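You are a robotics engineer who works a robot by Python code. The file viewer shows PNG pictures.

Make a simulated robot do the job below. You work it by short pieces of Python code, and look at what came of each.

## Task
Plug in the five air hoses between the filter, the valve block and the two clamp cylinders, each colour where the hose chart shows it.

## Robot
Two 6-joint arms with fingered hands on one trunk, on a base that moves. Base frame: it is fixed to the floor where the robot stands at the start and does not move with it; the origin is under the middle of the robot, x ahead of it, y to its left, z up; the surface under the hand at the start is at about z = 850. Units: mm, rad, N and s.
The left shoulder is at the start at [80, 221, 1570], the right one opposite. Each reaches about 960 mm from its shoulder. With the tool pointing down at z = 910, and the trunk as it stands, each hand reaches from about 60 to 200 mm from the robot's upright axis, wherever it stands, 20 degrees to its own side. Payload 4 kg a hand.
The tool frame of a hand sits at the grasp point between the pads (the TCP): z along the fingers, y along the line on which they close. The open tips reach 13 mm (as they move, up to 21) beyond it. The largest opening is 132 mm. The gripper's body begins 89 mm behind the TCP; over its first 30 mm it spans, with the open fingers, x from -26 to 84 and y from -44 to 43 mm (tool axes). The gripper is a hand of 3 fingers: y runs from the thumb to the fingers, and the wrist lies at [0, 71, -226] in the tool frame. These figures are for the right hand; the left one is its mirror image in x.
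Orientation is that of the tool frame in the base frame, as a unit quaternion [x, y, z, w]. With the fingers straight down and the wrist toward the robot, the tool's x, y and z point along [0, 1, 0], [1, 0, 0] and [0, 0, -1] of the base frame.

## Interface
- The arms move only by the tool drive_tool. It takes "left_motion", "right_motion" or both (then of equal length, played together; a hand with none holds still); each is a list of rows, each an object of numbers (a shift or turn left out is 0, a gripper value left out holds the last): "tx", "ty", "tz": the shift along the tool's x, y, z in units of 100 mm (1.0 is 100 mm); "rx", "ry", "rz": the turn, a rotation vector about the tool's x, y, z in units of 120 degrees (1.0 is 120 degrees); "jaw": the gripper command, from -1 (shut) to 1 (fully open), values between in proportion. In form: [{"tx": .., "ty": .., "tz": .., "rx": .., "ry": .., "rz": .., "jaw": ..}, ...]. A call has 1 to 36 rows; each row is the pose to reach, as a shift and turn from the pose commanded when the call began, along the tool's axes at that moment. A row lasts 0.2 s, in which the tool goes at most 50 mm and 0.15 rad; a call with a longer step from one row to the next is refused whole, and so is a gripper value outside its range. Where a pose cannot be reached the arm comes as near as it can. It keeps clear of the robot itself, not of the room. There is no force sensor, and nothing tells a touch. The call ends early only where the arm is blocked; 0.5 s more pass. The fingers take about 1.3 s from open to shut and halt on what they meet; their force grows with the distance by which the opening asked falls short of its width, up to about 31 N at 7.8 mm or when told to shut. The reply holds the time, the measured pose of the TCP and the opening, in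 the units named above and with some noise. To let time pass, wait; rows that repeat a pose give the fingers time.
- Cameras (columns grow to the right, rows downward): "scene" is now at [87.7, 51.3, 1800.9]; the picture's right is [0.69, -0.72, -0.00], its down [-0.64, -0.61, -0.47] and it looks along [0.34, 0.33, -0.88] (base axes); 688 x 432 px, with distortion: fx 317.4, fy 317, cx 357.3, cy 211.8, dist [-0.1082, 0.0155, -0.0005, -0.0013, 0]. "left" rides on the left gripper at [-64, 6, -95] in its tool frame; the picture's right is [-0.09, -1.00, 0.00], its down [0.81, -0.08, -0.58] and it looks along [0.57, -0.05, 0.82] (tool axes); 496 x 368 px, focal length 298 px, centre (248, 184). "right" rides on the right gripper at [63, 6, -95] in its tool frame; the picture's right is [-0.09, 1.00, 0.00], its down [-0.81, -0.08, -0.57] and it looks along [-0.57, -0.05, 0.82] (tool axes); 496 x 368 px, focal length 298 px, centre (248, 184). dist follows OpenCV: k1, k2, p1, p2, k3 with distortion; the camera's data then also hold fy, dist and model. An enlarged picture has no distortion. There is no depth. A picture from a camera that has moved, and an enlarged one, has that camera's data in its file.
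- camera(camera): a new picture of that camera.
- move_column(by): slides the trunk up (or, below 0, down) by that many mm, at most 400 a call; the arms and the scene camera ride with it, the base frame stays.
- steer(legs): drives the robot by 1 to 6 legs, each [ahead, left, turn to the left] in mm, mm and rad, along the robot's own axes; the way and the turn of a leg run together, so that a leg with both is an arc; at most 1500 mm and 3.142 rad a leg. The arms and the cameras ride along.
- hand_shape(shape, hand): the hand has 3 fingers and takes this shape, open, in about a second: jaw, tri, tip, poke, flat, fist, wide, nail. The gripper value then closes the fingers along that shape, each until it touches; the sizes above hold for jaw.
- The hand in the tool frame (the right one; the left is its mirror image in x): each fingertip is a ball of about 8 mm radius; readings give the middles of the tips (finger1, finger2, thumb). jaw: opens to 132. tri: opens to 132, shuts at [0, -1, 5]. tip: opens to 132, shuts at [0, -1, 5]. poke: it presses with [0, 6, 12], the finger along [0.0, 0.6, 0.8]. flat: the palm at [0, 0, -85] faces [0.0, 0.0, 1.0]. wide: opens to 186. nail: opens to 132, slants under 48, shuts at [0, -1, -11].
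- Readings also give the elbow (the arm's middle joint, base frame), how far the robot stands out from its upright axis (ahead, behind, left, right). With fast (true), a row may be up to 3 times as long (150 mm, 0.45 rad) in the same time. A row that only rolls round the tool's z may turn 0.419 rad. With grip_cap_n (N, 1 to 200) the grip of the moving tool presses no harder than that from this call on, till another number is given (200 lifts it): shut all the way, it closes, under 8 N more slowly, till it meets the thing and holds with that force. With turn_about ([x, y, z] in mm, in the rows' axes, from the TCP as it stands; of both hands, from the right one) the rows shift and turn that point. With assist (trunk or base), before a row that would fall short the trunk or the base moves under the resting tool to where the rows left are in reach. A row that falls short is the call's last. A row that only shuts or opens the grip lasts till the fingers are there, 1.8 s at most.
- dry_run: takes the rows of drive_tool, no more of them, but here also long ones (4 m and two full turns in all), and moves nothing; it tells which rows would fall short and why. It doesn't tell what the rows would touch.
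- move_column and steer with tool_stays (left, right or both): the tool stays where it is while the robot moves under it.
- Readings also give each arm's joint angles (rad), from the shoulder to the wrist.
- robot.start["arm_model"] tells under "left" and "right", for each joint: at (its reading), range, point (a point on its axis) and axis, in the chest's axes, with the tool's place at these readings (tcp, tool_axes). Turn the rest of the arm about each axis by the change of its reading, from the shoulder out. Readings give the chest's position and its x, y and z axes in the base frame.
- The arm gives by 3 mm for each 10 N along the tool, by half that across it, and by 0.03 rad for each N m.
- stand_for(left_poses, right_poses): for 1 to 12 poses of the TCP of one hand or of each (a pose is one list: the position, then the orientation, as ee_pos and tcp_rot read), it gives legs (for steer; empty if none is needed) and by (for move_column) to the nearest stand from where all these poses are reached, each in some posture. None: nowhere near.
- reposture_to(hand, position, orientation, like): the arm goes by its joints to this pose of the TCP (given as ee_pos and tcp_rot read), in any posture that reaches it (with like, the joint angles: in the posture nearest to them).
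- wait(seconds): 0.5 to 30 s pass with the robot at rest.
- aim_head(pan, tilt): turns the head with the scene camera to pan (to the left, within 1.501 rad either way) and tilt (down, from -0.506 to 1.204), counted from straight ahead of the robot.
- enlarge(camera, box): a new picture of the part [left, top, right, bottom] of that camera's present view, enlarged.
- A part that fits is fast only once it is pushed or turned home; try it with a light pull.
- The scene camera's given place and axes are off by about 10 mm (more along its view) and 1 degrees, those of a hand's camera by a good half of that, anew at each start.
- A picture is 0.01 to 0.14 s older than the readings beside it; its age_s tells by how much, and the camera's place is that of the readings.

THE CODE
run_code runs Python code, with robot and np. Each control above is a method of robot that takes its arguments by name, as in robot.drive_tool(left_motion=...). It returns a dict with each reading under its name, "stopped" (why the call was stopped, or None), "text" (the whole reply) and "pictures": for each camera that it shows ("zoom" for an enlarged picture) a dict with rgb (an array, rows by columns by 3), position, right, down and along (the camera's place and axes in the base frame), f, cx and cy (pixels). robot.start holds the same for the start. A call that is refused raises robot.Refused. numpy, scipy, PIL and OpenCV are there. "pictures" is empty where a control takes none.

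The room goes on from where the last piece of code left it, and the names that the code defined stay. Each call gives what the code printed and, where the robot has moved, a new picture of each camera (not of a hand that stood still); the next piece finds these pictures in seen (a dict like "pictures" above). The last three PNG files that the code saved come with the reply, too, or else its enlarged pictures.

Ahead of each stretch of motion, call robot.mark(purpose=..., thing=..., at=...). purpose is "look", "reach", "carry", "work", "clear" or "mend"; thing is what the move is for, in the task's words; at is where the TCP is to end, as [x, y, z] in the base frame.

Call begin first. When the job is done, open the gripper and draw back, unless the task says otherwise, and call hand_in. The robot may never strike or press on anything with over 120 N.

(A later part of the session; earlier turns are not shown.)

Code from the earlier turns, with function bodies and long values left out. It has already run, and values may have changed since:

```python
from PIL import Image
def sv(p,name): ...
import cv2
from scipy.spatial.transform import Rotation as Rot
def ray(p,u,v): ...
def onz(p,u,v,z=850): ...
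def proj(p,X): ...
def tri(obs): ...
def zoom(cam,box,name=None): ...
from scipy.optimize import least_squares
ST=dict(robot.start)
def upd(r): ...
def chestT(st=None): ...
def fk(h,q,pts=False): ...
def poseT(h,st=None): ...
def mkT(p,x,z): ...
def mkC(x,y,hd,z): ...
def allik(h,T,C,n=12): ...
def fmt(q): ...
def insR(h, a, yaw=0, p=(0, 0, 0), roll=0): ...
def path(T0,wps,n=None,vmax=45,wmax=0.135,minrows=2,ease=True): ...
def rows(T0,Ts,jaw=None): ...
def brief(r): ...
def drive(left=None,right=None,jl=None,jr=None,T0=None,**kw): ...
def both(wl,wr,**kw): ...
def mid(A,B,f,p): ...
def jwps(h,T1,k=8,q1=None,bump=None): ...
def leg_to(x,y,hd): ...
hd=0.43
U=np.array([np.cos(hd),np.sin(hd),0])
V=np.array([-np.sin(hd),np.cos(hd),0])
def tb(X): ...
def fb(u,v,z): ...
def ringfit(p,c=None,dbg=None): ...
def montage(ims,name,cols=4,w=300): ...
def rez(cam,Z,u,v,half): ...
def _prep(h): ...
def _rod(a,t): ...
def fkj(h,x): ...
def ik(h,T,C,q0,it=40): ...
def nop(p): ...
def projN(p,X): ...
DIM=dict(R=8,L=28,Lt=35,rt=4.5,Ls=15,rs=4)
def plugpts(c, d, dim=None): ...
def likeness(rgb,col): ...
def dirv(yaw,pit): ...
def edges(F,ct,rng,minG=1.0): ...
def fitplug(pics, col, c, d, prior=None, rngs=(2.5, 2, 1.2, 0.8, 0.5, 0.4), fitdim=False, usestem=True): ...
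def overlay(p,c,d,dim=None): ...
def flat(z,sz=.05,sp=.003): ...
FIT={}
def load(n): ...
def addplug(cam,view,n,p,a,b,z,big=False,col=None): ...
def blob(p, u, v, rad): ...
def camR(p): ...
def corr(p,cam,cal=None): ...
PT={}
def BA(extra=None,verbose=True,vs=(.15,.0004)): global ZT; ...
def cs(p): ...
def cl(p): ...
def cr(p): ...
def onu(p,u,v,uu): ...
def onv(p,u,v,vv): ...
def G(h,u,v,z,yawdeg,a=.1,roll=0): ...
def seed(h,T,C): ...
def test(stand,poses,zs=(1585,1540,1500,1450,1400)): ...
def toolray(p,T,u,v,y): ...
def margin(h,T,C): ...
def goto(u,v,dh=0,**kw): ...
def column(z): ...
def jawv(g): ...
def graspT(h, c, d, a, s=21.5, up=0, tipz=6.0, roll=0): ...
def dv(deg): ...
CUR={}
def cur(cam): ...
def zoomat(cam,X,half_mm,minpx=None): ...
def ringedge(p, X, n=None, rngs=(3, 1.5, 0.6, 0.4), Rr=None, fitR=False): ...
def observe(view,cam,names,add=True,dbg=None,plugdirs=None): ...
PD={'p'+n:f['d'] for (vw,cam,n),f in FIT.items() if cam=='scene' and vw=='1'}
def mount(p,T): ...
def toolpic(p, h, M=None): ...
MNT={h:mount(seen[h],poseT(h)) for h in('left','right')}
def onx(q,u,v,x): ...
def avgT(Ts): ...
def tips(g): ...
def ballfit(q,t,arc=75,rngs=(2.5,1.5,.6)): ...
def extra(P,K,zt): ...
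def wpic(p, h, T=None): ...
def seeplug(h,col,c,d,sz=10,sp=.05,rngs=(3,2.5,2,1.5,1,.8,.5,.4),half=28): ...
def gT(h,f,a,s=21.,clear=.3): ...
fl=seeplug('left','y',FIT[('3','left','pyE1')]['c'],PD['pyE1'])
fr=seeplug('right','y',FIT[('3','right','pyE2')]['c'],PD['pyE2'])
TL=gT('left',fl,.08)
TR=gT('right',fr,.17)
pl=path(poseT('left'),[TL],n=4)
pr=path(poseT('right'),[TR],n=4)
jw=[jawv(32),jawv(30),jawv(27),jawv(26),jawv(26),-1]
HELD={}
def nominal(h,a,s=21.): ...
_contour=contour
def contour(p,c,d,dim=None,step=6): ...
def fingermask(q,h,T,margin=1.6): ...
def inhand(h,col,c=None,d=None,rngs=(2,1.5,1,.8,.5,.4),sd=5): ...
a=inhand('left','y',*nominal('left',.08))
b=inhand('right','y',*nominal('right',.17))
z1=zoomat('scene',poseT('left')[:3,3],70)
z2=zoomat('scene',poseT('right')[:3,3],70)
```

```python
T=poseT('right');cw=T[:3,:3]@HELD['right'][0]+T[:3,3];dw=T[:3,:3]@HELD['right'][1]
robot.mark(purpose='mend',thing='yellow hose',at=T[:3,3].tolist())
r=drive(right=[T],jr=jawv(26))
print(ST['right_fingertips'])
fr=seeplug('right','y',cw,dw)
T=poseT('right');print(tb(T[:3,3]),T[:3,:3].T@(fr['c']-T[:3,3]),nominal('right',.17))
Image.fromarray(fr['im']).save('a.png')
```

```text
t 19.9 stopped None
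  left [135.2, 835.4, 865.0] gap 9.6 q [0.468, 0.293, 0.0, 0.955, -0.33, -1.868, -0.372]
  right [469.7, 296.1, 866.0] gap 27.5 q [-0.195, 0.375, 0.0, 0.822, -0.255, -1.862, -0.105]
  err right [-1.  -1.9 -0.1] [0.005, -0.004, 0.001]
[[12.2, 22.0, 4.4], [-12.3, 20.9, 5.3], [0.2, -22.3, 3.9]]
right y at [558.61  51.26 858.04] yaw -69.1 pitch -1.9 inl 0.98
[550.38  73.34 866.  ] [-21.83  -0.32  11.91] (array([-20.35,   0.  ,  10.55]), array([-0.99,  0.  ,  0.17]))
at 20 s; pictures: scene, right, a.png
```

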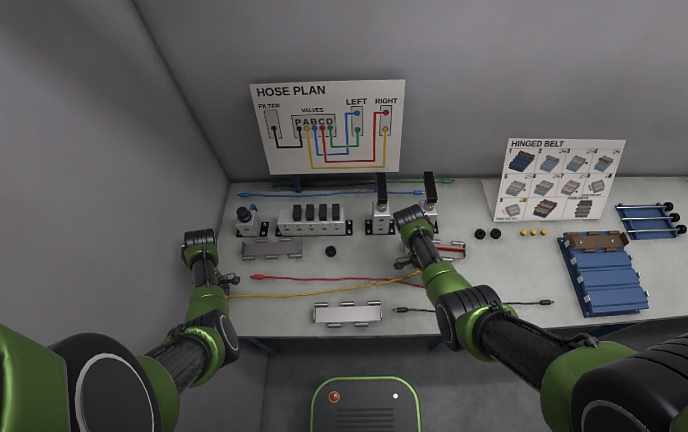

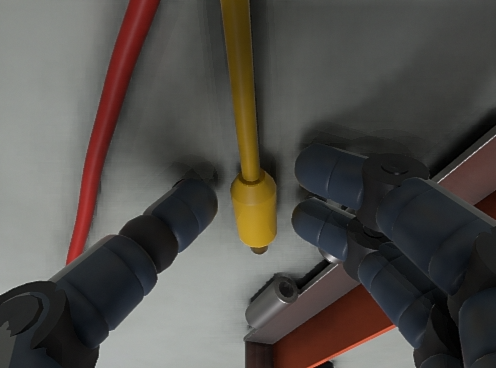

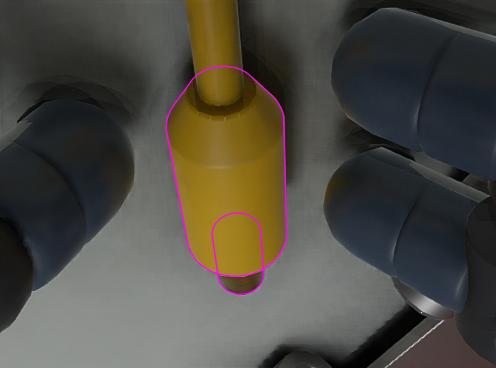

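```python
TR=gT('right',fr,.08,s=20.5,clear=-.7);print(tb(TR[:3,3]))
robot.mark(purpose='mend',thing='yellow hose',at=TR[:3,3].tolist())
pr=path(poseT('right'),[TR],n=2)
r=drive(right=pr+[TR,TR],jr=[jawv(26)]*3+[-1])
print(ST['right_fingertips'])
b=inhand('right','y',*nominal('right',.08));Image.fromarray(b).save('a.png')
```

```text
[551.15  70.79 863.28]
t 21.3 stopped None
  left [135.0, 835.4, 865.0] gap 9.6 q [0.468, 0.293, 0.0, 0.953, -0.33, -1.866, -0.372]
  right [470.6, 294.1, 864.9] gap 13.3 q [-0.145, 0.393, 0.0, 0.799, -0.209, -1.859, -0.19]
  err right [-0.87 -0.01  1.62] [-0.005, 0.004, -0.005]
[[12.3, 16.8, 4.5], [-12.2, 13.4, 5.6], [-0.2, -15.1, 3.9]]
right front [-20.19  -1.03   8.85] pitch a 0.082 yaw -0.081 axis at front finger/thumb/rear [-0.37  8.18] [0.61 7.19] [1.58 6.2 ] inl 0.94 67
at 21 s; pictures: scene, right, a.png
```

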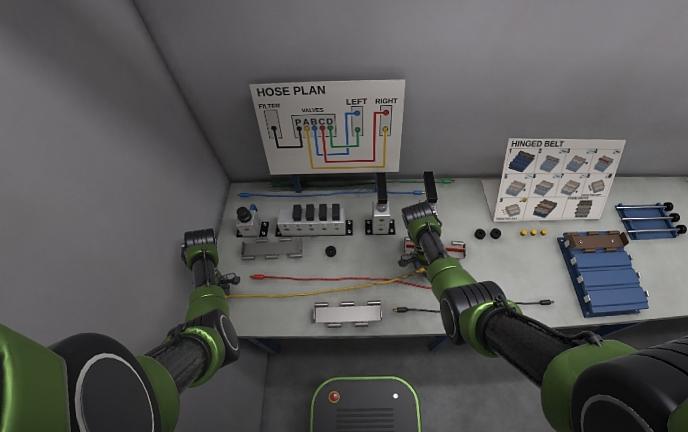

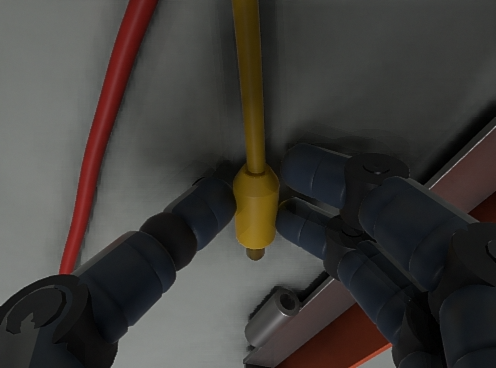

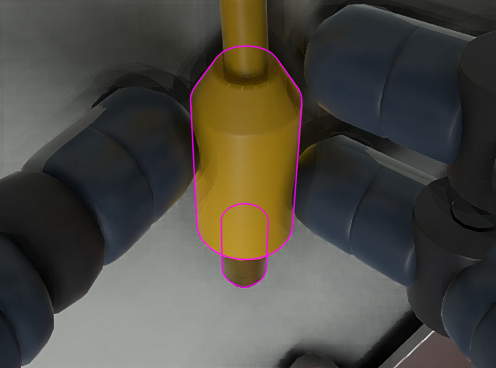

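```python
def shift(T,du=0,dv_=0,dz=0):
    T=T.copy();T[:3,3]+=fb(du,dv_,dz);return T
TL=shift(poseT('left'),0,-6,22);TR=shift(poseT('right'),0,2,22)
robot.mark(purpose='carry',thing='yellow hose',at=TL[:3,3].tolist())
r=drive(path(poseT('left'),[TL],n=3),path(poseT('right'),[TR],n=3))
print(ST['left_fingertips'],ST['right_fingertips'])
a=inhand('left','y');b=inhand('right','y');Image.fromarray(np.hstack([a,b])).save('a.png')
```

```text
t 22.7 stopped None
  left [137.3, 829.7, 885.6] gap 9.6 q [0.456, 0.255, 0.0, 1.075, -0.332, -1.95, -0.389]
  right [467.7, 294.6, 883.6] gap 0.2 q [-0.15, 0.351, 0.0, 0.925, -0.216, -1.941, -0.204]
  err left [-0.2  -0.25 -1.4 ] [0.001, 0.002, 0.0]
  err right [-2.07 -1.32 -3.3 ] [0.001, -0.003, -0.0]
[[-11.9, 10.1, 4.4], [11.3, 11.8, 5.7], [-0.3, -11.8, 3.4]] [[11.9, 4.7, 4.7], [-12.0, 8.5, 5.1], [-0.3, -10.4, 3.7]]
left front [21.34 -1.17  9.08] pitch a 0.072 yaw -0.088 axis at front finger/thumb/rear [-0.34  8.41] [0.71 7.55] [1.77 6.69] inl 0.78 45
numpy/_core/fromnumeric.py:3860: RuntimeWarning: Mean of empty slice.
  return _methods._mean(a, axis=axis, dtype=dtype,
numpy/_core/_methods.py:144: RuntimeWarning: invalid value encountered in scalar divide
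  ret = ret.dtype.type(ret / rcount)
right front [-20.19  -1.03   8.85] pitch a 0.082 yaw -0.081 axis at front finger/thumb/rear [-0.37  8.18] [0.61 7.19] [1.58 6.2 ] inl nan 0
at 23 s; pictures: scene, right, left, a.png
```

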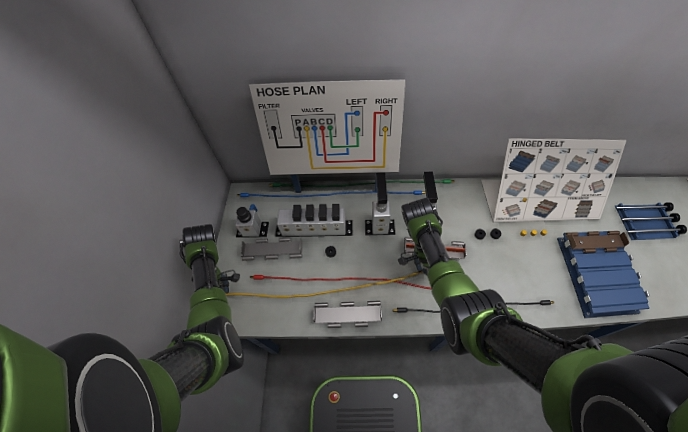

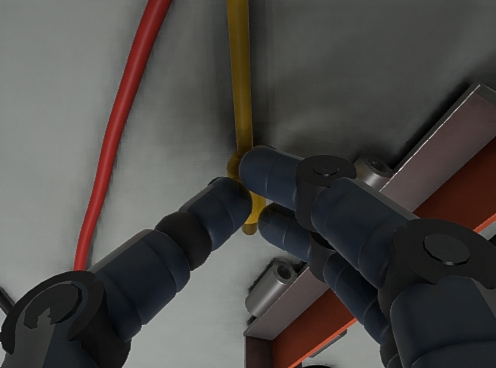

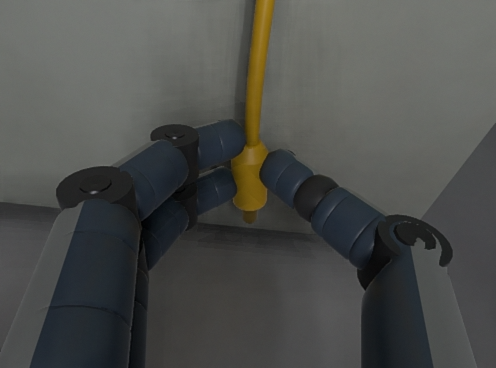

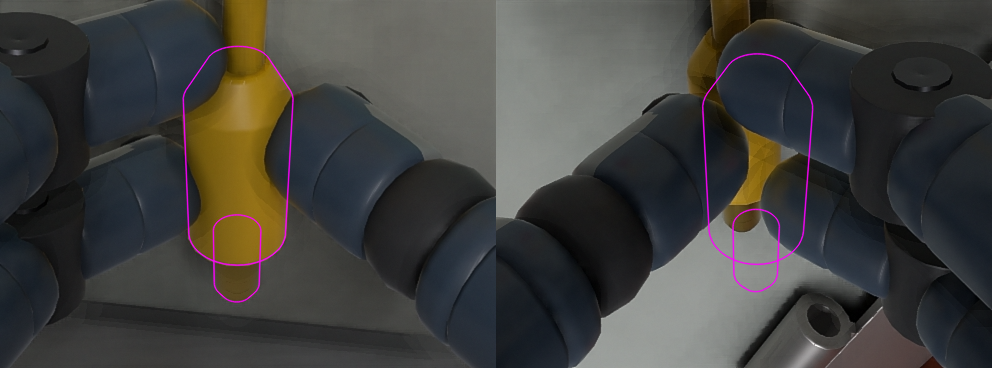

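```python
T=poseT('right')
robot.mark(purpose='mend',thing='yellow hose',at=T[:3,3].tolist())
r=drive(right=[T],jr=jawv(27))
fr=seeplug('right','y',fr['c'],fr['d'],rngs=(4,3,2.5,2,1.5,1,.8,.5,.4))
T=poseT('right');print(tb(T[:3,3]),T[:3,:3].T@(fr['c']-T[:3,3]))
Image.fromarray(fr['im']).save('a.png')
```

```text
t 23.5 stopped None
  left [137.2, 829.7, 885.5] gap 9.6 q [0.456, 0.257, 0.0, 1.073, -0.332, -1.948, -0.389]
  right [467.5, 294.5, 883.6] gap 26.9 q [-0.15, 0.351, 0.0, 0.923, -0.216, -1.941, -0.204]
  err right [-0.2 -0.1  0. ] [-0.0, 0.0, -0.0]
right y at [562.14  58.33 871.52] yaw -45.6 pitch -1.0 inl 0.63
[547.71  72.8  883.6 ] [-17.71   8.18  13.54]
at 24 s; pictures: scene, right, a.png
```

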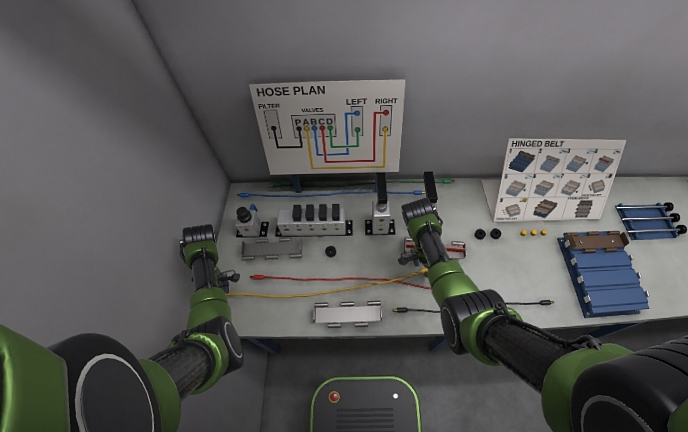

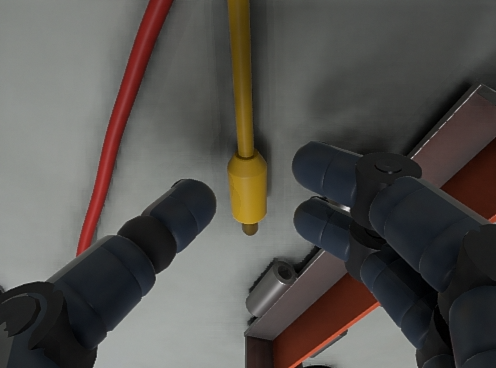

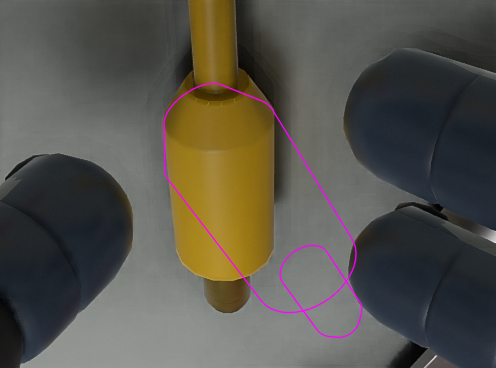

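```python
from scipy.optimize import minimize
def coarse(q,col,c,d,span=10,dy=.3):
    k=3;im=cv2.resize(q['rgb'].astype(np.uint8),None,fx=1/k,fy=1/k,interpolation=cv2.INTER_AREA)
    Fb=likeness(im,col);Fs=likeness(im,'s')
    def norm(F):
        lo=np.median(F);hi=np.percentile(F,98.5);return np.clip((F-lo)/(hi-lo+1e-6)*2,0,1)-.5
    if col=='k':
        g=im.astype(np.float32);Fb=((g.mean(2)<.55*np.percentile(g.mean(2),70))&(g[...,2]-g[...,0]<7)).astype(np.float32)-.5
    else: Fb=norm(Fb)
    Fs=(Fs>np.median(Fs)+12).astype(np.float32)-.5
    y0=np.arctan2(d[1],d[0])
    def score(x):
        dd=dirv(y0+x[2],0);cc=np.array(c)+[x[0],x[1],0]+(dd-dirv(y0,0))*10;m=np.zeros(Fb.shape,np.uint8)
        b,s=plugpts(cc,dd)
        for P,val in((s,2),(b,1)):cv2.fillConvexPoly(m,np.round(cv2.convexHull((projN(q,P[::3])/k).astype(np.float32))*8).astype(np.int32),val,cv2.LINE_8,3)
        return Fb[m==1].sum()+1.5*Fs[m==2].sum(),cc,dd
    g=np.arange(-span,span+.1,2.5);best=max(([a,b,y] for a in g for b in g for y in np.arange(-dy,dy+.01,.15)),key=lambda x:score(x)[0])
    for st in(1.2,.6):
        best=max(([best[0]+a*st,best[1]+b*st,best[2]+y*st*.06] for a in(-1,0,1) for b in(-1,0,1) for y in(-1,0,1)),key=lambda x:score(x)[0])
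    return score(best)[1:]
def seeplug(h,col,c,d,sz=3,sp=.05,span=10,half=32,z=858,dy=.3):
    cur(h);c=np.array([c[0],c[1],z],float);p=zoomat(h,c-np.array(d)*9,half);q=wpic(p,h) if h!='scene' else corr(p,h)
    c,d=coarse(q,col,c,d,span,dy)
    f=fitplug([q],col,c,d,flat(z,sz,sp),rngs=(1.5,1.2,1,.8,.5,.4));f['im']=overlay(q,f['c'],f['d']);f['p']=p
    print(h,col,'at',tb(f['c']),'yaw',round(np.degrees(np.arctan2(f['d']@V,f['d']@U)),1),'pitch',round(np.degrees(f['d'][2]),1),'inl',round(f['inl'],2));return f
fr=seeplug('right','y',fb(558,53,858),dv(-70))
T=poseT('right');print(tb(T[:3,3]),T[:3,:3].T@(fr['c']-T[:3,3]))
Image.fromarray(fr['im']).save('a.png')
```

```text
right y at [553.5   46.97 857.91] yaw -71.8 pitch -1.6 inl 0.97
[547.71  72.8  883.6 ] [-24.09  -4.02  27.65]
at 24 s; pictures: a.png
```

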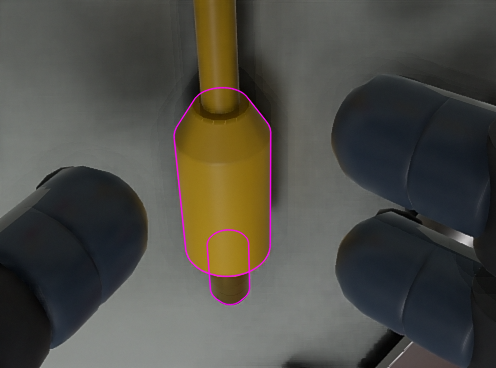

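```python
def gT(h,f,a=.03,s=20.5,clear=.6,yaw=.07,zt=None):
    d=f['d'];y=np.arctan2(d[1],d[0]);dh_=dirv(y,0)
    T=insR(h,a,y+(yaw if h=='right' else -yaw))
    low=max(4*np.cos(a)+9.4,5*np.cos(a)+12*np.sin(abs(a))+8)
    p=f['c']-s*dh_-T[:3,2]*5-T[:3,1]*.3;p[2]=(f['c'][2]-7.95 if zt is None else zt)+low+clear;T[:3,3]=p;return T
TR=gT('right',fr,clear=.6-1.2);print(tb(TR[:3,3]))
robot.mark(purpose='mend',thing='yellow hose',at=TR[:3,3].tolist())
r=drive(right=path(poseT('right'),[TR],n=3),jr=jawv(27))
fr=seeplug('right','y',fr['c'],fr['d'],span=2.5)
T=poseT('right');print(tb(T[:3,3]),T[:3,:3].T@(fr['c']-T[:3,3]),T[:3,:3].T@fr['d'],tb(gT('right',fr)[:3,3]))
Image.fromarray(fr['im']).save('a.png')
```

```text
[546.76  66.47 862.76]
t 24.7 stopped None
  left [136.9, 829.6, 885.4] gap 9.6 q [0.456, 0.257, 0.0, 1.073, -0.332, -1.948, -0.387]
  right [471.8, 287.8, 864.7] gap 28.1 q [-0.119, 0.4, 0.0, 0.789, -0.202, -1.862, -0.251]
  err right [ 2.52 -0.54  1.94] [0.008, 0.001, 0.001]
right y at [554.93  45.09 857.55] yaw -71.7 pitch -1.5 inl 0.95
[548.83  64.92 864.7 ] [-20.45  -1.78   7.76] [-1.   -0.07  0.06] [548.17  64.58 863.6 ]
at 25 s; pictures: scene, right, a.png
```

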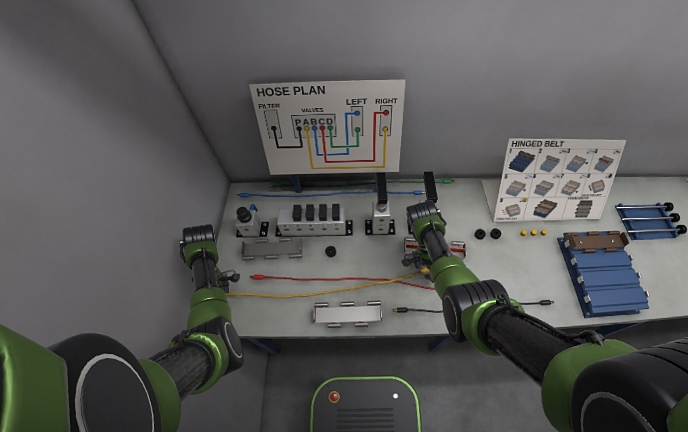

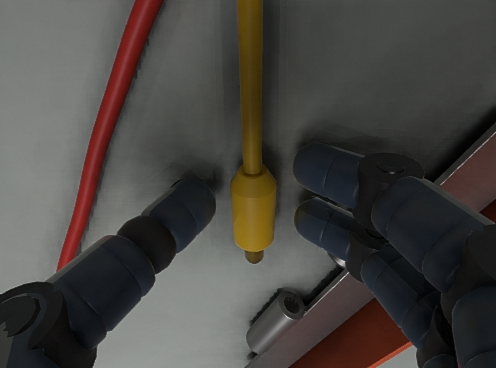

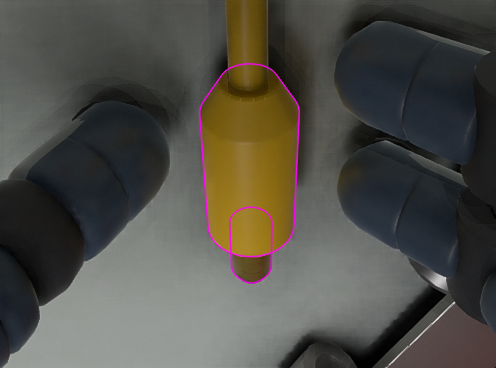

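```python
T=poseT('right');HELD['right']=(T[:3,:3].T@(fr['c']-T[:3,3]),T[:3,:3].T@fr['d'])
robot.mark(purpose='mend',thing='yellow hose',at=T[:3,3].tolist())
r=drive(right=[T],jr=-1)
print(ST['right_fingertips'])
b=inhand('right','y');Image.fromarray(b).save('a.png')
```

```text
t 25.8 stopped None
  left [136.9, 829.6, 885.4] gap 9.6 q [0.456, 0.257, 0.0, 1.072, -0.332, -1.948, -0.387]
  right [472.0, 287.8, 864.8] gap 12.7 q [-0.119, 0.403, 0.0, 0.785, -0.204, -1.862, -0.251]
  err right [0.2 0.  0.1] [-0.002, 0.001, 0.0]
[[12.5, 13.1, 4.4], [-12.1, 14.3, 5.0], [0.3, -15.9, 4.7]]
right front [-20.13  -2.51   7.63] pitch a 0.061 yaw -0.101 axis at front finger/thumb/rear [-1.68  7.13] [-0.47  6.39] [0.75 5.66] inl 0.95 62
at 26 s; pictures: scene, right, a.png
```

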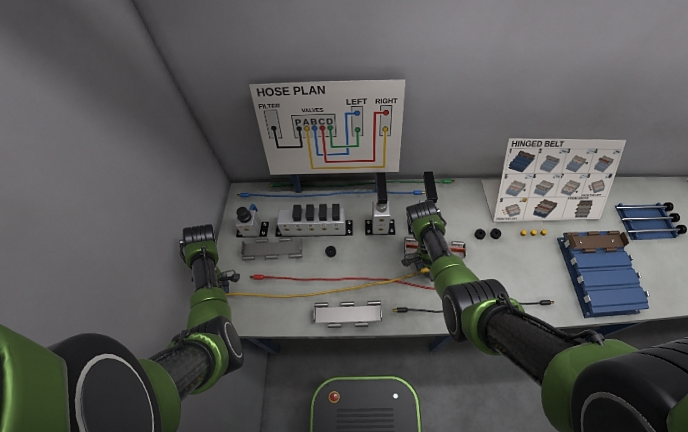

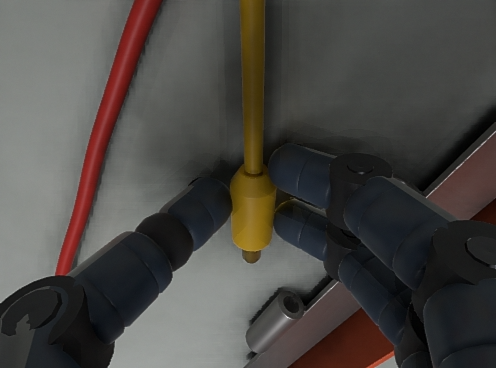

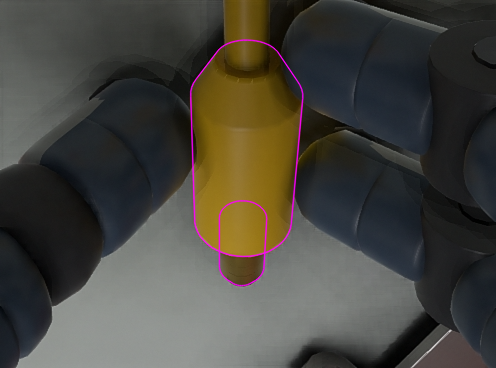

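```python
T=poseT('right');TR=shift(T,0,0,8)
robot.mark(purpose='carry',thing='yellow hose',at=TR[:3,3].tolist())
r=drive(right=[shift(T,0,0,z) for z in(1.5,3,5,8)])
print(ST['right_fingertips'])
b=inhand('right','y');Image.fromarray(b).save('a.png')
```

```text
t 27.6 stopped None
  left [137.2, 829.6, 885.5] gap 9.6 q [0.456, 0.257, 0.0, 1.073, -0.332, -1.948, -0.389]
  right [470.9, 288.7, 870.2] gap 12.1 q [-0.12, 0.387, 0.0, 0.827, -0.206, -1.89, -0.255]
  err right [-1.1  0.9 -2.6] [0.002, -0.001, -0.0]
[[12.5, 13.1, 4.4], [-12.0, 13.4, 6.3], [0.4, -12.6, 2.5]]
right front [-20.7   -1.38   7.3 ] pitch a 0.054 yaw -0.132 axis at front finger/thumb/rear [-0.22  6.83] [1.38 6.18] [2.98 5.54] inl 0.89 47
at 28 s; pictures: scene, right, a.png
```

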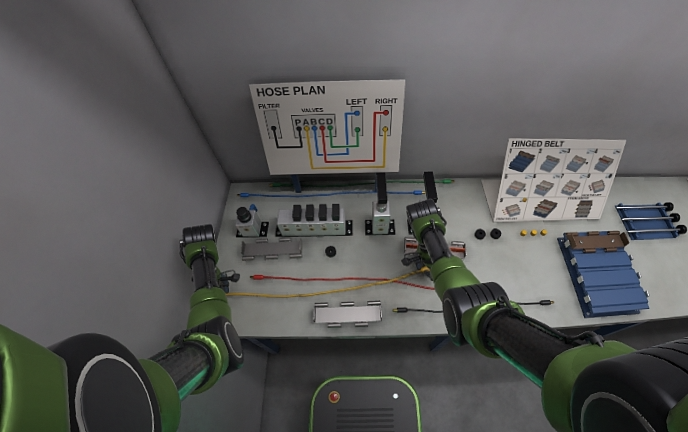

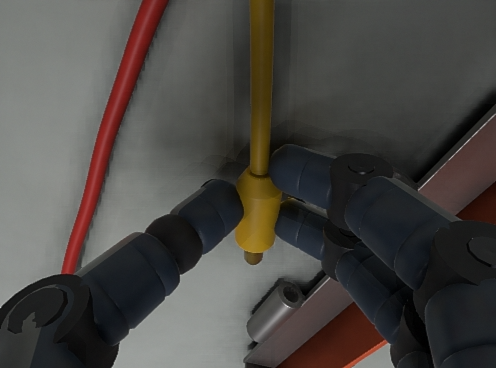

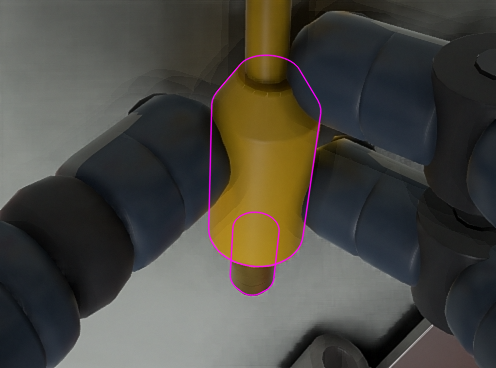

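```python
for n in PT:
    if n[0]=='s':print(n,tb(PT[n]),end='; ')
print()
def plugT(h,front,roll=0,yaw=0,pitch=0,held=None):
    # TCP pose that puts the held plug's front at `front`, along +u; roll>0 leans the hand to the right
    c,d=held or HELD[h];D=dirv(hd+yaw,pitch)
    zt=np.array([0,0,1.])-d*d[2];zt/=np.linalg.norm(zt)
    dn=np.array([0,0,-1.])+D*D[2];dn/=np.linalg.norm(dn);dn=Rot.from_rotvec(D*roll).apply(dn)
    R=np.array([D,dn,np.cross(D,dn)]).T@np.array([d,zt,np.cross(d,zt)])
    T=np.eye(4);T[:3,:3]=R;T[:3,3]=np.array(front)-R@c;return T
def before(n,gap,dz=0,dv_=0): return PT[n]+fb(-gap-DIM['Ls'],dv_,dz)
def check(h,Ts,C=None,show=True):
    C=chestT() if C is None else C;q=np.array(ST[h+'_joint angles']);out=[]
    for T in Ts:
        q,e=ik(h,T,C,q);out.append((q,e))
    Q=np.array([o[0] for o in out]);print(h,'n',len(Ts),'maxerr',round(max(o[1] for o in out),1),'elbow',Q[:,3].min().round(2),'wrist',Q[:,5].min().round(2),Q[:,5].max().round(2),'roll',Q[:,6].min().round(2),Q[:,6].max().round(2));return Q
ROLL={'left':0,'right':np.radians(25)}
TL=plugT('left',before('A',12,3));TR=plugT('right',before('Rl',12,4),ROLL['right'])
print(tb(TR[:3,3]),tb(TR[:3,3]-100*TR[:3,2]))
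A0=poseT('left');B0=poseT('right')
wl=[mid(A0,TL,.3,fb(492,665,915)),mid(A0,TL,.75,fb(570,545,950)),mid(A0,TL,1,fb(622,478,932)),TL]
wr=[mid(B0,TR,.25,fb(550,68,905)),mid(B0,TR,.7,fb(580,58,938)),mid(B0,TR,1,fb(625,49,925)),TR]
pl,pr=both(wl,wr,vmax=30,wmax=.11);check('left',pl);check('right',pr)
d=robot.dry_run(left_motion=rows(poseT('left'),pl),right_motion=rows(poseT('right'),pr));print(d['text'])
Image.fromarray(np.zeros((8,8,3),np.uint8)).save('a.png')
```

```text
sFl_f [700.24 693.7  857.42]; sFr_b [736.5  607.12 857.42]; sFr_f [700.08 606.67 857.44]; sLl_b [735.98 239.69 857.42]; sLl_f [699.44 239.65 857.42]; sLr_b [735.8  159.34 857.42]; sLr_f [699.02 159.63 857.42]; sRl_b [735.43  89.41 857.42]; sRl_f [698.83  89.59 857.42]; sRr_b [734.77   7.92 857.42]; sRr_f [698.82   8.9  857.41]; sVl_b [736.14 552.37 857.42]; sVl_f [700.09 552.5  857.44]; sVr_b [735.75 306.82 857.42]; sVr_f [699.55 306.67 857.42]; 
[638.93  45.48 898.95] [633.6    3.27 989.45]
left n 18 maxerr 0.0 elbow 1.0 wrist -1.94 -1.4 roll -1.38 -0.44
right n 18 maxerr 0.0 elbow 0.86 wrist -1.91 -1.21 roll -1.66 -0.3
every row is in reach
left fingertips at the last pose, as now bent (base frame): [[377.0, 683.0, 906.0], [400.0, 690.0, 907.0], [381.0, 708.0, 909.0]]
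right fingertips at the last pose, as now bent (base frame): [[545.0, 313.0, 900.0], [565.0, 325.0, 902.0], [568.0, 299.0, 894.0]]
at 28 s; pictures: scene, a.png
```

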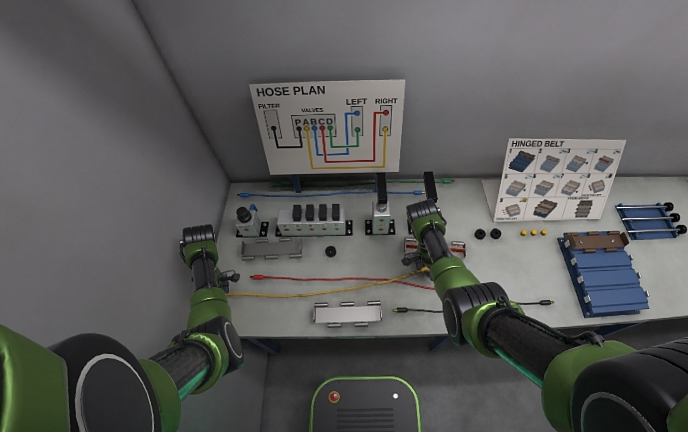

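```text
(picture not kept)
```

```python
robot.mark(purpose='carry',thing='yellow hose',at=TL[:3,3].tolist())
r=drive(pl,pr)
print(ST['left_fingertips'],ST['right_fingertips'],ST['chest position'])
a=inhand('left','y');b=inhand('right','y');Image.fromarray(np.hstack([a,b])).save('a.png')
```

```text
t 32.6 stopped None
  left [383.7, 696.3, 912.2] gap 9.6 q [-0.162, 0.346, 0.0, 1.021, -0.716, -1.415, -1.323]
  right [561.8, 307.0, 900.4] gap 0.1 q [0.059, 0.33, 0.0, 1.035, -0.26, -1.225, -1.641]
  err left [0.25 0.99 0.91] [-0.0, 0.001, -0.008]
  err right [-0.   -0.69  1.45] [-0.005, -0.005, 0.004]
[[-11.9, 10.1, 4.4], [11.3, 11.8, 5.7], [-0.3, -11.8, 3.4]] [[12.0, 0.6, 2.0], [-12.6, -1.0, 2.0], [-0.1, 1.0, -1.0]] [-59.9, 262.7, 1583.6]
left front [22.01 -1.14  9.67] pitch a 0.06 yaw -0.082 axis at front finger/thumb/rear [-0.31  9.06] [0.68 8.33] [1.66 7.61] inl 0.91 45
right front [-20.7   -1.38   7.3 ] pitch a 0.054 yaw -0.132 axis at front finger/thumb/rear [-0.22  6.83] [1.38 6.18] [2.98 5.54] inl nan 0
at 33 s; pictures: scene, right, left, a.png
```

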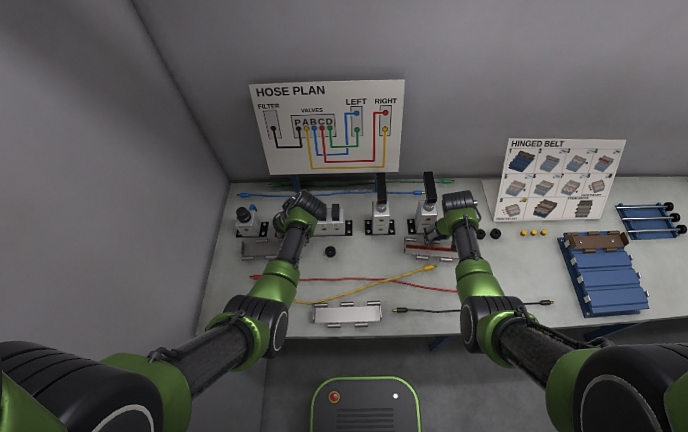

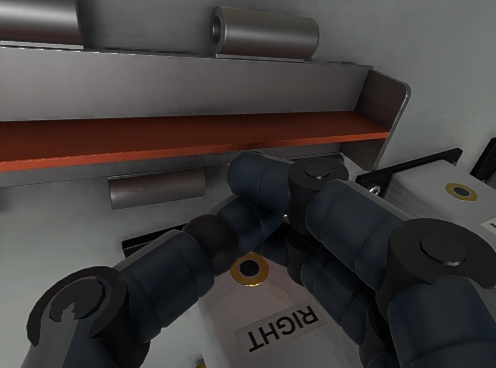

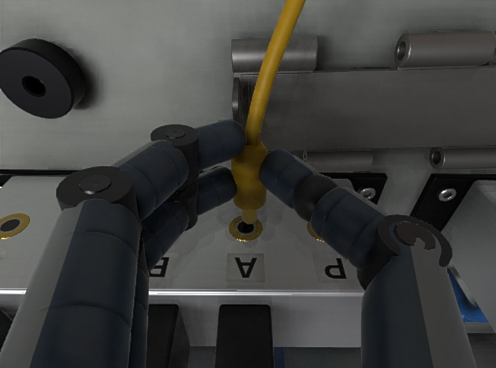

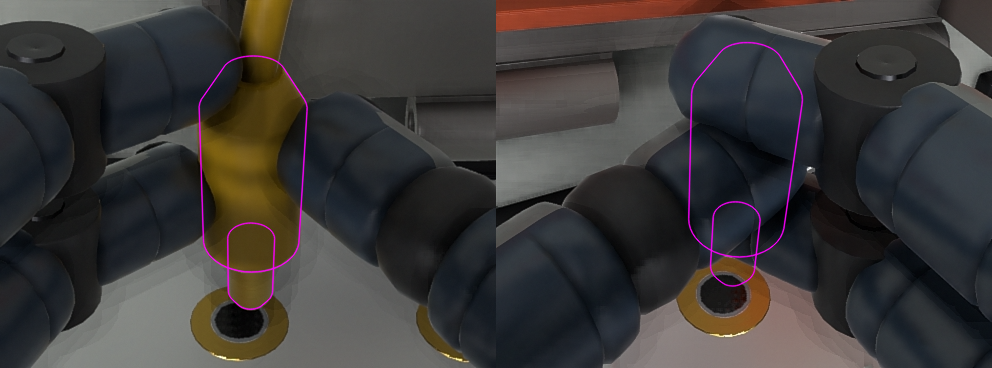

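```python
RING=9.15
def ring3d(q,X,mask=None,su=1.5,rngs=(3.5,2.5,1.5,.6,.4)):
    F=likeness(q['rgb'],'s');sc=q['f']/((X-q['position'])@q['along'])
    t=np.linspace(0,2*np.pi,90,endpoint=False);cir=np.outer(np.cos(t),V)+np.outer(np.sin(t),[0,0,1]);x=np.zeros(3)
    m=lambda x:projN(q,X+fb(*x)+RING*cir)
    for rg in rngs:
        uv=m(x);tg=np.roll(uv,-1,0)-np.roll(uv,1,0);nn=np.stack([tg[:,1],-tg[:,0]],1);nn/=np.linalg.norm(nn,axis=1)[:,None]
        nn*=np.sign(((uv-uv.mean(0))*nn).sum(1))[:,None]
        ct=np.zeros((90,8));ct[:,4:6]=uv;ct[:,6:8]=nn;e,ok=edges((F,F),ct,max(2,int(rg*sc)),minG=1.5)
        if mask is not None:
            H,W=mask.shape;ok&=mask[np.clip(uv[:,1].astype(int),0,H-1),np.clip(uv[:,0].astype(int),0,W-1)]==0
        def f(x):
            r=((m(x)-e)*nn).sum(1)[ok]/sc/(rg*.3);return np.r_[np.sign(r)*np.sqrt(np.log1p(r*r))*(.5 if rg<1 else 1),x[0]/(su if rg<1 else .2)]
        x=least_squares(f,x).x
    res=np.abs(((m(x)-e)*nn).sum(1))/sc
    return dict(X=X+fb(*x),inl=float(np.mean(res[ok]<.15)),n=int(ok.sum()),uv=m(x),dx=x)
def plugmask(q,c,d,grow=1.):
    m=np.zeros(q['rgb'].shape[:2],np.uint8)
    for P in plugpts(c,d):cv2.fillConvexPoly(m,cv2.convexHull(projN(q,P).astype(np.float32)).astype(np.int32),1)
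    k=int(grow*q['f']/((c-q['position'])@q['along']));return cv2.dilate(m,np.ones((2*k+1,2*k+1),np.uint8))
def heldW(h):
    T=poseT(h);c,d=HELD[h];return T[:3,:3]@c+T[:3,3],T[:3,:3]@d
def seeport(h,n,X0=None):
    X=PT[n] if X0 is None else X0;c,d=heldW(h);p=zoomat(h,X-U*6,19);q=wpic(p,h)
    f=ring3d(q,X,plugmask(q,c,d)|fingermask(q,h,poseT(h),.8))
    im=overlay(q,c,d);cv2.polylines(im,[np.round(f['uv']).astype(np.int32)],True,(0,255,0),1);f['im']=im
    tip=c+d*DIM['Ls']
    print(h,n,'port',tb(f['X']),'vs map',tb(f['X']-PT[n]),'inl',round(f['inl'],2),f['n'],'| port - tip',tb(f['X']-tip),'plug yaw,pitch',round(np.arctan2(d@V,d@U),3),round(d[2],3))
    return f
fp=seeport('left','A');Image.fromarray(fp['im']).resize((992,736),Image.LANCZOS).save('a.png')
```

```text
left A port [685.7  470.67 900.98] vs map [-0.84 -0.78  0.23] inl 0.92 71 | port - tip [ 9.8  -1.69 -3.35] plug yaw,pitch 0.002 0.012
at 33 s; pictures: a.png
```

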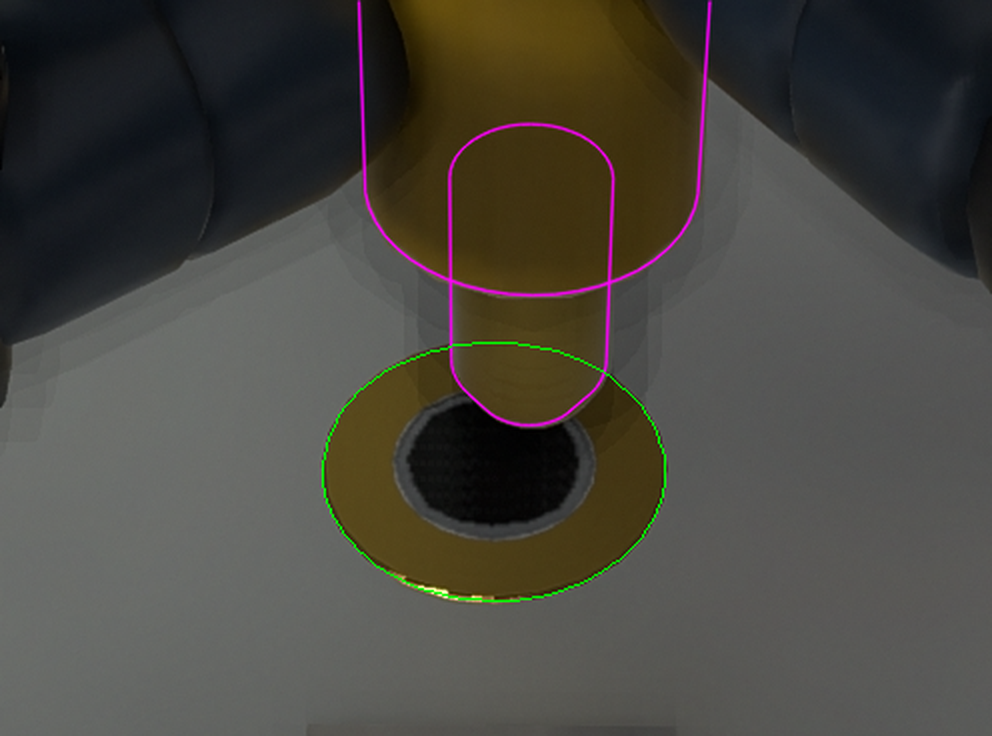

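```python
def rel(h,steps,jaw=None,**kw):
    T=poseT(h);Ts=[shift(T,*s) for s in steps]
    return drive(**{h:Ts,'jl' if h=='left' else 'jr':jaw},**kw)
robot.mark(purpose='carry',thing='yellow hose',at=shift(poseT('left'),7,-1.7,-3.3)[:3,3].tolist())
r=rel('left',[(3,-1.7,-3.3),(7,-1.7,-3.3)])
a=inhand('left','y');fp=seeport('left','A');Image.fromarray(fp['im']).save('a.png')
```

```text
t 34.8 stopped None
  left [391.7, 698.5, 908.2] gap 9.6 q [-0.162, 0.374, 0.0, 0.97, -0.719, -1.396, -1.307]
  right [561.9, 306.5, 900.4] gap 0.1 q [0.061, 0.328, 0.0, 1.037, -0.26, -1.227, -1.642]
  err left [ 0.93  0.83 -0.7 ] [0.0, 0.0, -0.0]
left front [21.66 -1.12  9.26] pitch a 0.054 yaw -0.088 axis at front finger/thumb/rear [-0.26  8.73] [0.8  8.08] [1.86 7.43] inl 0.87 47
left A port [687.16 470.3  900.77] vs map [ 0.62 -1.16  0.03] inl 0.92 72 | port - tip [ 3.45 -0.82 -0.02] plug yaw,pitch 0.008 0.018
at 35 s; pictures: scene, left, a.png
```

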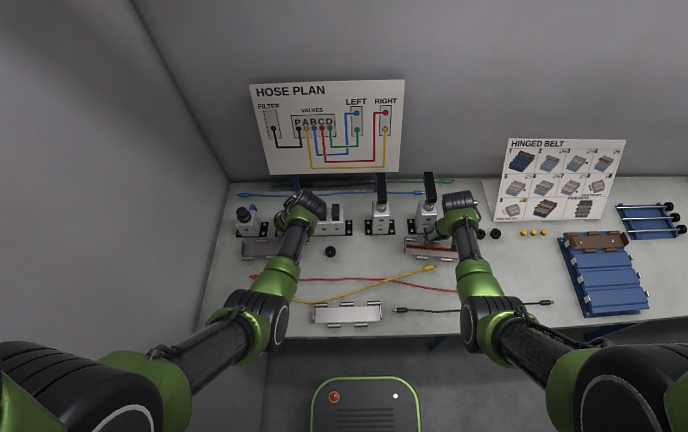

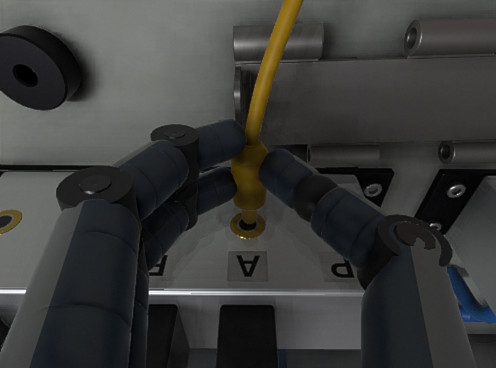

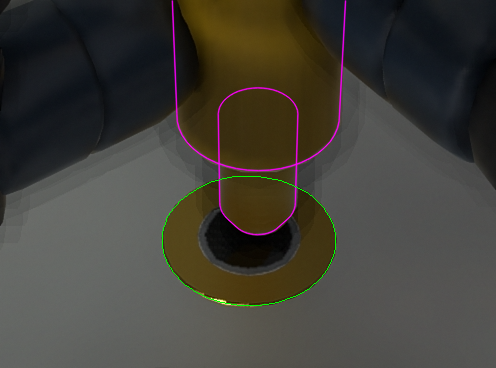

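```python
robot.mark(purpose='work',thing='yellow hose',at=shift(poseT('left'),11,-.8,0)[:3,3].tolist())
r=rel('left',[(2.5,-.8,0),(5,-.8,0),(8,-.8,0),(11,-.8,0)])
print(ST['left_fingertips'])
c,d=heldW('left');cur('left');p=zoomat('left',c,24);q=wpic(p,'left')
Image.fromarray(np.hstack([p['rgb'].astype(np.uint8),overlay(q,c,d)])).save('a.png')
```

```text
t 36.5 stopped None
  left [400.4, 701.9, 908.2] gap 9.6 q [-0.162, 0.415, 0.0, 0.902, -0.723, -1.377, -1.3]
  right [561.0, 305.0, 900.1] gap 0.1 q [0.061, 0.33, 0.0, 1.035, -0.26, -1.225, -1.642]
  err left [-1.63 -0.46  0.  ] [0.001, -0.006, 0.006]
[[-11.9, 10.1, 4.4], [11.3, 11.8, 5.7], [0.2, -12.2, 1.7]]
at 36 s; pictures: scene, left, a.png
```

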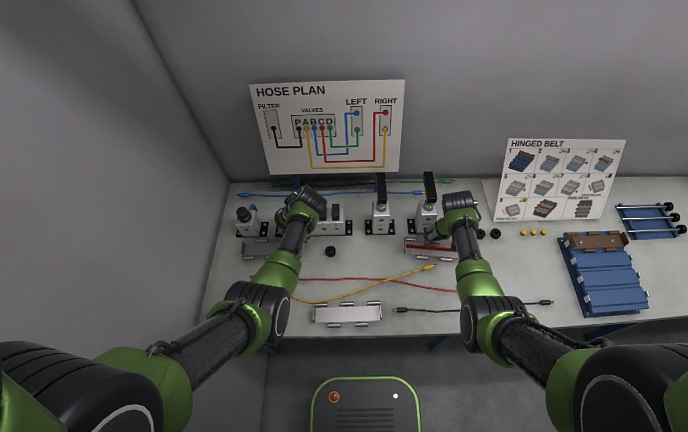

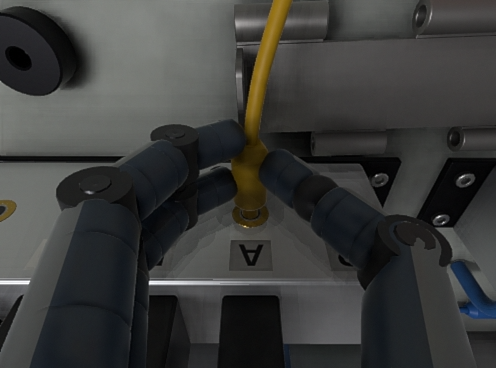

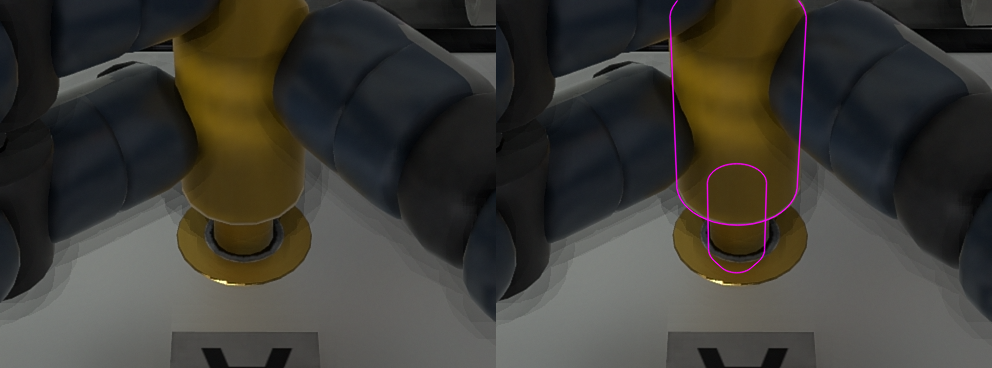

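```python
def depth(h,n,col):
    cur(h);c,d=heldW(h);T=poseT(h);p=zoomat(h,c-d*3,22);q=wpic(p,h);q['mask']=fingermask(q,h,T)
    f=fitplug([q],col,c,d,lambda c_,d_:list((c_-c)/np.array([2,2,.5]))+list((d_-d)/.02),rngs=(2,1.5,1,.8,.5,.4),usestem=False)
    g=ring3d(q,PT[n],plugmask(q,f['c']-d*.01,f['d'],.6)|q['mask'],su=1,rngs=(3,2,1.2,.6,.4))
    im=overlay(q,f['c'],f['d']);cv2.polylines(im,[np.round(g['uv']).astype(np.int32)],True,(0,255,0),1)
    # gap along u for a plug that lies on the port's axis
    o,dd=ray(q,*projN(q,f['c']));A=np.array([dd,U]).T;t=np.linalg.lstsq(A,g['X']-o,rcond=None)[0]
    print(h,n,'gap',round(t[1],2),'port-front',tb(g['X']-f['c']),'slip',tb(f['c']-c),'inl',round(f['inl'],2),round(g['inl'],2),g['n'])
    return np.hstack([p['rgb'].astype(np.uint8),im])
a=depth('left','A','y')
robot.mark(purpose='work',thing='yellow hose',at=shift(poseT('left'),9)[:3,3].tolist())
r=rel('left',[(3,0,0),(6,0,0),(8,0,0),(10,0,0)])
print(ST['left_fingertips'])
b=depth('left','A','y');Image.fromarray(b).save('a.png')
```

```text
left A gap 10.07 port-front [9.66 0.18 0.46] slip [-0.64  0.31  0.2 ] inl 0.94 0.85 62
t 37.6 stopped None
  left [404.4, 701.8, 906.8] gap 9.7 q [-0.159, 0.452, 0.0, 0.838, -0.724, -1.36, -1.292]
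  right [560.6, 304.7, 900.6] gap 0.1 q [0.061, 0.333, 0.0, 1.03, -0.26, -1.223, -1.641]
  err left [-5.09 -4.27 -1.4 ] [-0.001, -0.006, 0.002]
[[-11.9, 10.1, 4.4], [11.3, 11.8, 5.7], [0.2, -12.2, 1.7]]
left A gap 5.21 port-front [4.47 0.11 0.82] slip [-0.68  0.08  0.28] inl 0.79 0.97 39
at 38 s; pictures: scene, left, a.png
```

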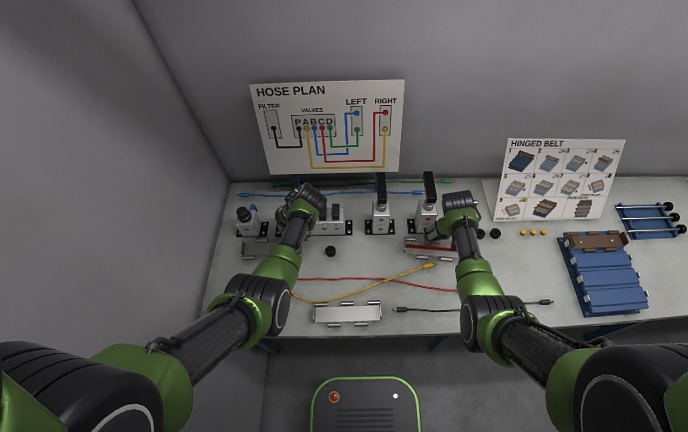

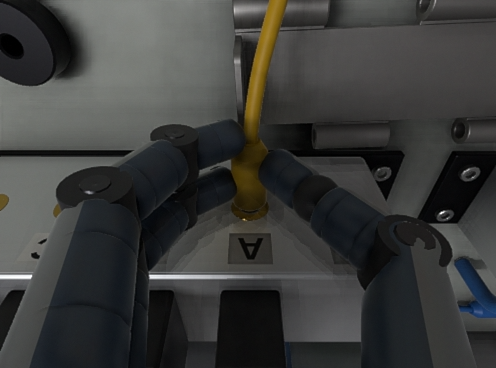

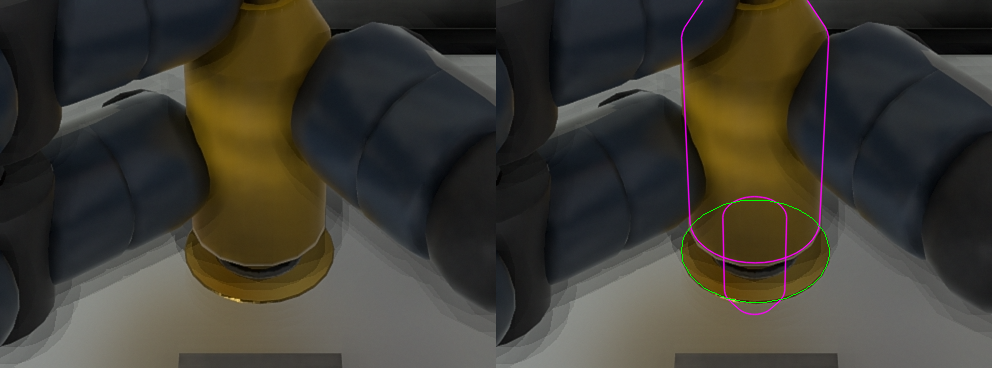

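```python
C=chestT();print(ST['chest position'],ST['chest axes'],ST['robot x, y, heading'])
C0=C.copy()
for q,p in(([-0.162,0.346,0,1.021,-0.716,-1.415,-1.323],[383.7,696.3,912.2]),([-0.162,0.374,0,0.97,-0.719,-1.396,-1.307],[391.7,698.5,908.2]),([-0.162,0.415,0,0.902,-0.723,-1.377,-1.3],[400.4,701.9,908.2]),(ST['left_joint angles'],ST['left_ee_pos'])):
    X=(C@fk('left',q))[:3,3];print(tb(X),tb(p),tb(p)-tb(X))
cur('scene');z=zoomat('scene',PT['A']+fb(-30,0,30),110);sv(z,'a.png')
```

```text
[-62.3, 260.9, 1584.5] [[0.9105, 0.4134, -0.0007], [-0.4134, 0.9105, 0.0004], [0.0008, 0.0, 1.0]] [-65.0, 262.0, 0.427]
[635.28 472.28 915.53] [639.04 472.96 912.2 ] [ 3.76  0.68 -3.33]
[642.54 471.11 912.78] [647.23 471.62 908.2 ] [ 4.69  0.51 -4.58]
[651.57 469.72 911.4 ] [656.55 471.09 908.2 ] [ 4.98  1.37 -3.2 ]
[658.34 469.68 909.66] [660.15 469.33 906.8 ] [ 1.8  -0.35 -2.86]
at 38 s; pictures: a.png
```

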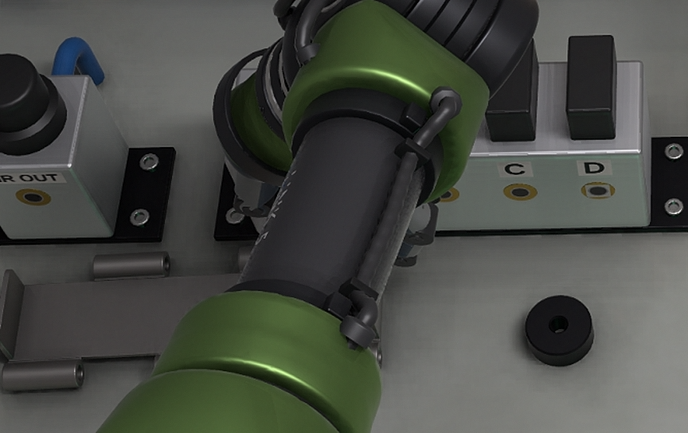

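```python
robot.mark(purpose='work',thing='yellow hose',at=shift(poseT('left'),4)[:3,3].tolist())
r=rel('left',[(2,0,0),(4,0,0)])
print(ST['left_fingertips'],tb(ST['chest position']),tb(ST['left_ee_pos']))
b=depth('left','A','y');Image.fromarray(b).save('a.png')
```

```text
t 38.6 stopped None
  left [408.6, 705.9, 906.9] gap 9.7 q [-0.157, 0.468, 0.0, 0.815, -0.726, -1.354, -1.288]
  right [560.9, 304.8, 900.4] gap 0.1 q [0.061, 0.333, 0.0, 1.03, -0.262, -1.223, -1.641]
  err left [0.56 2.43 0.1 ] [0.0, -0.002, 0.0]
[[-11.9, 10.1, 4.4], [11.3, 11.8, 5.7], [0.2, -12.2, 1.7]] [  52.12  264.78 1584.2 ] [665.67 471.31 906.9 ]
left A gap -0.6 port-front [-1.78 -1.    1.28] slip [0.47 1.18 0.1 ] inl 1.0 1.0 10
at 39 s; pictures: scene, left, a.png
```

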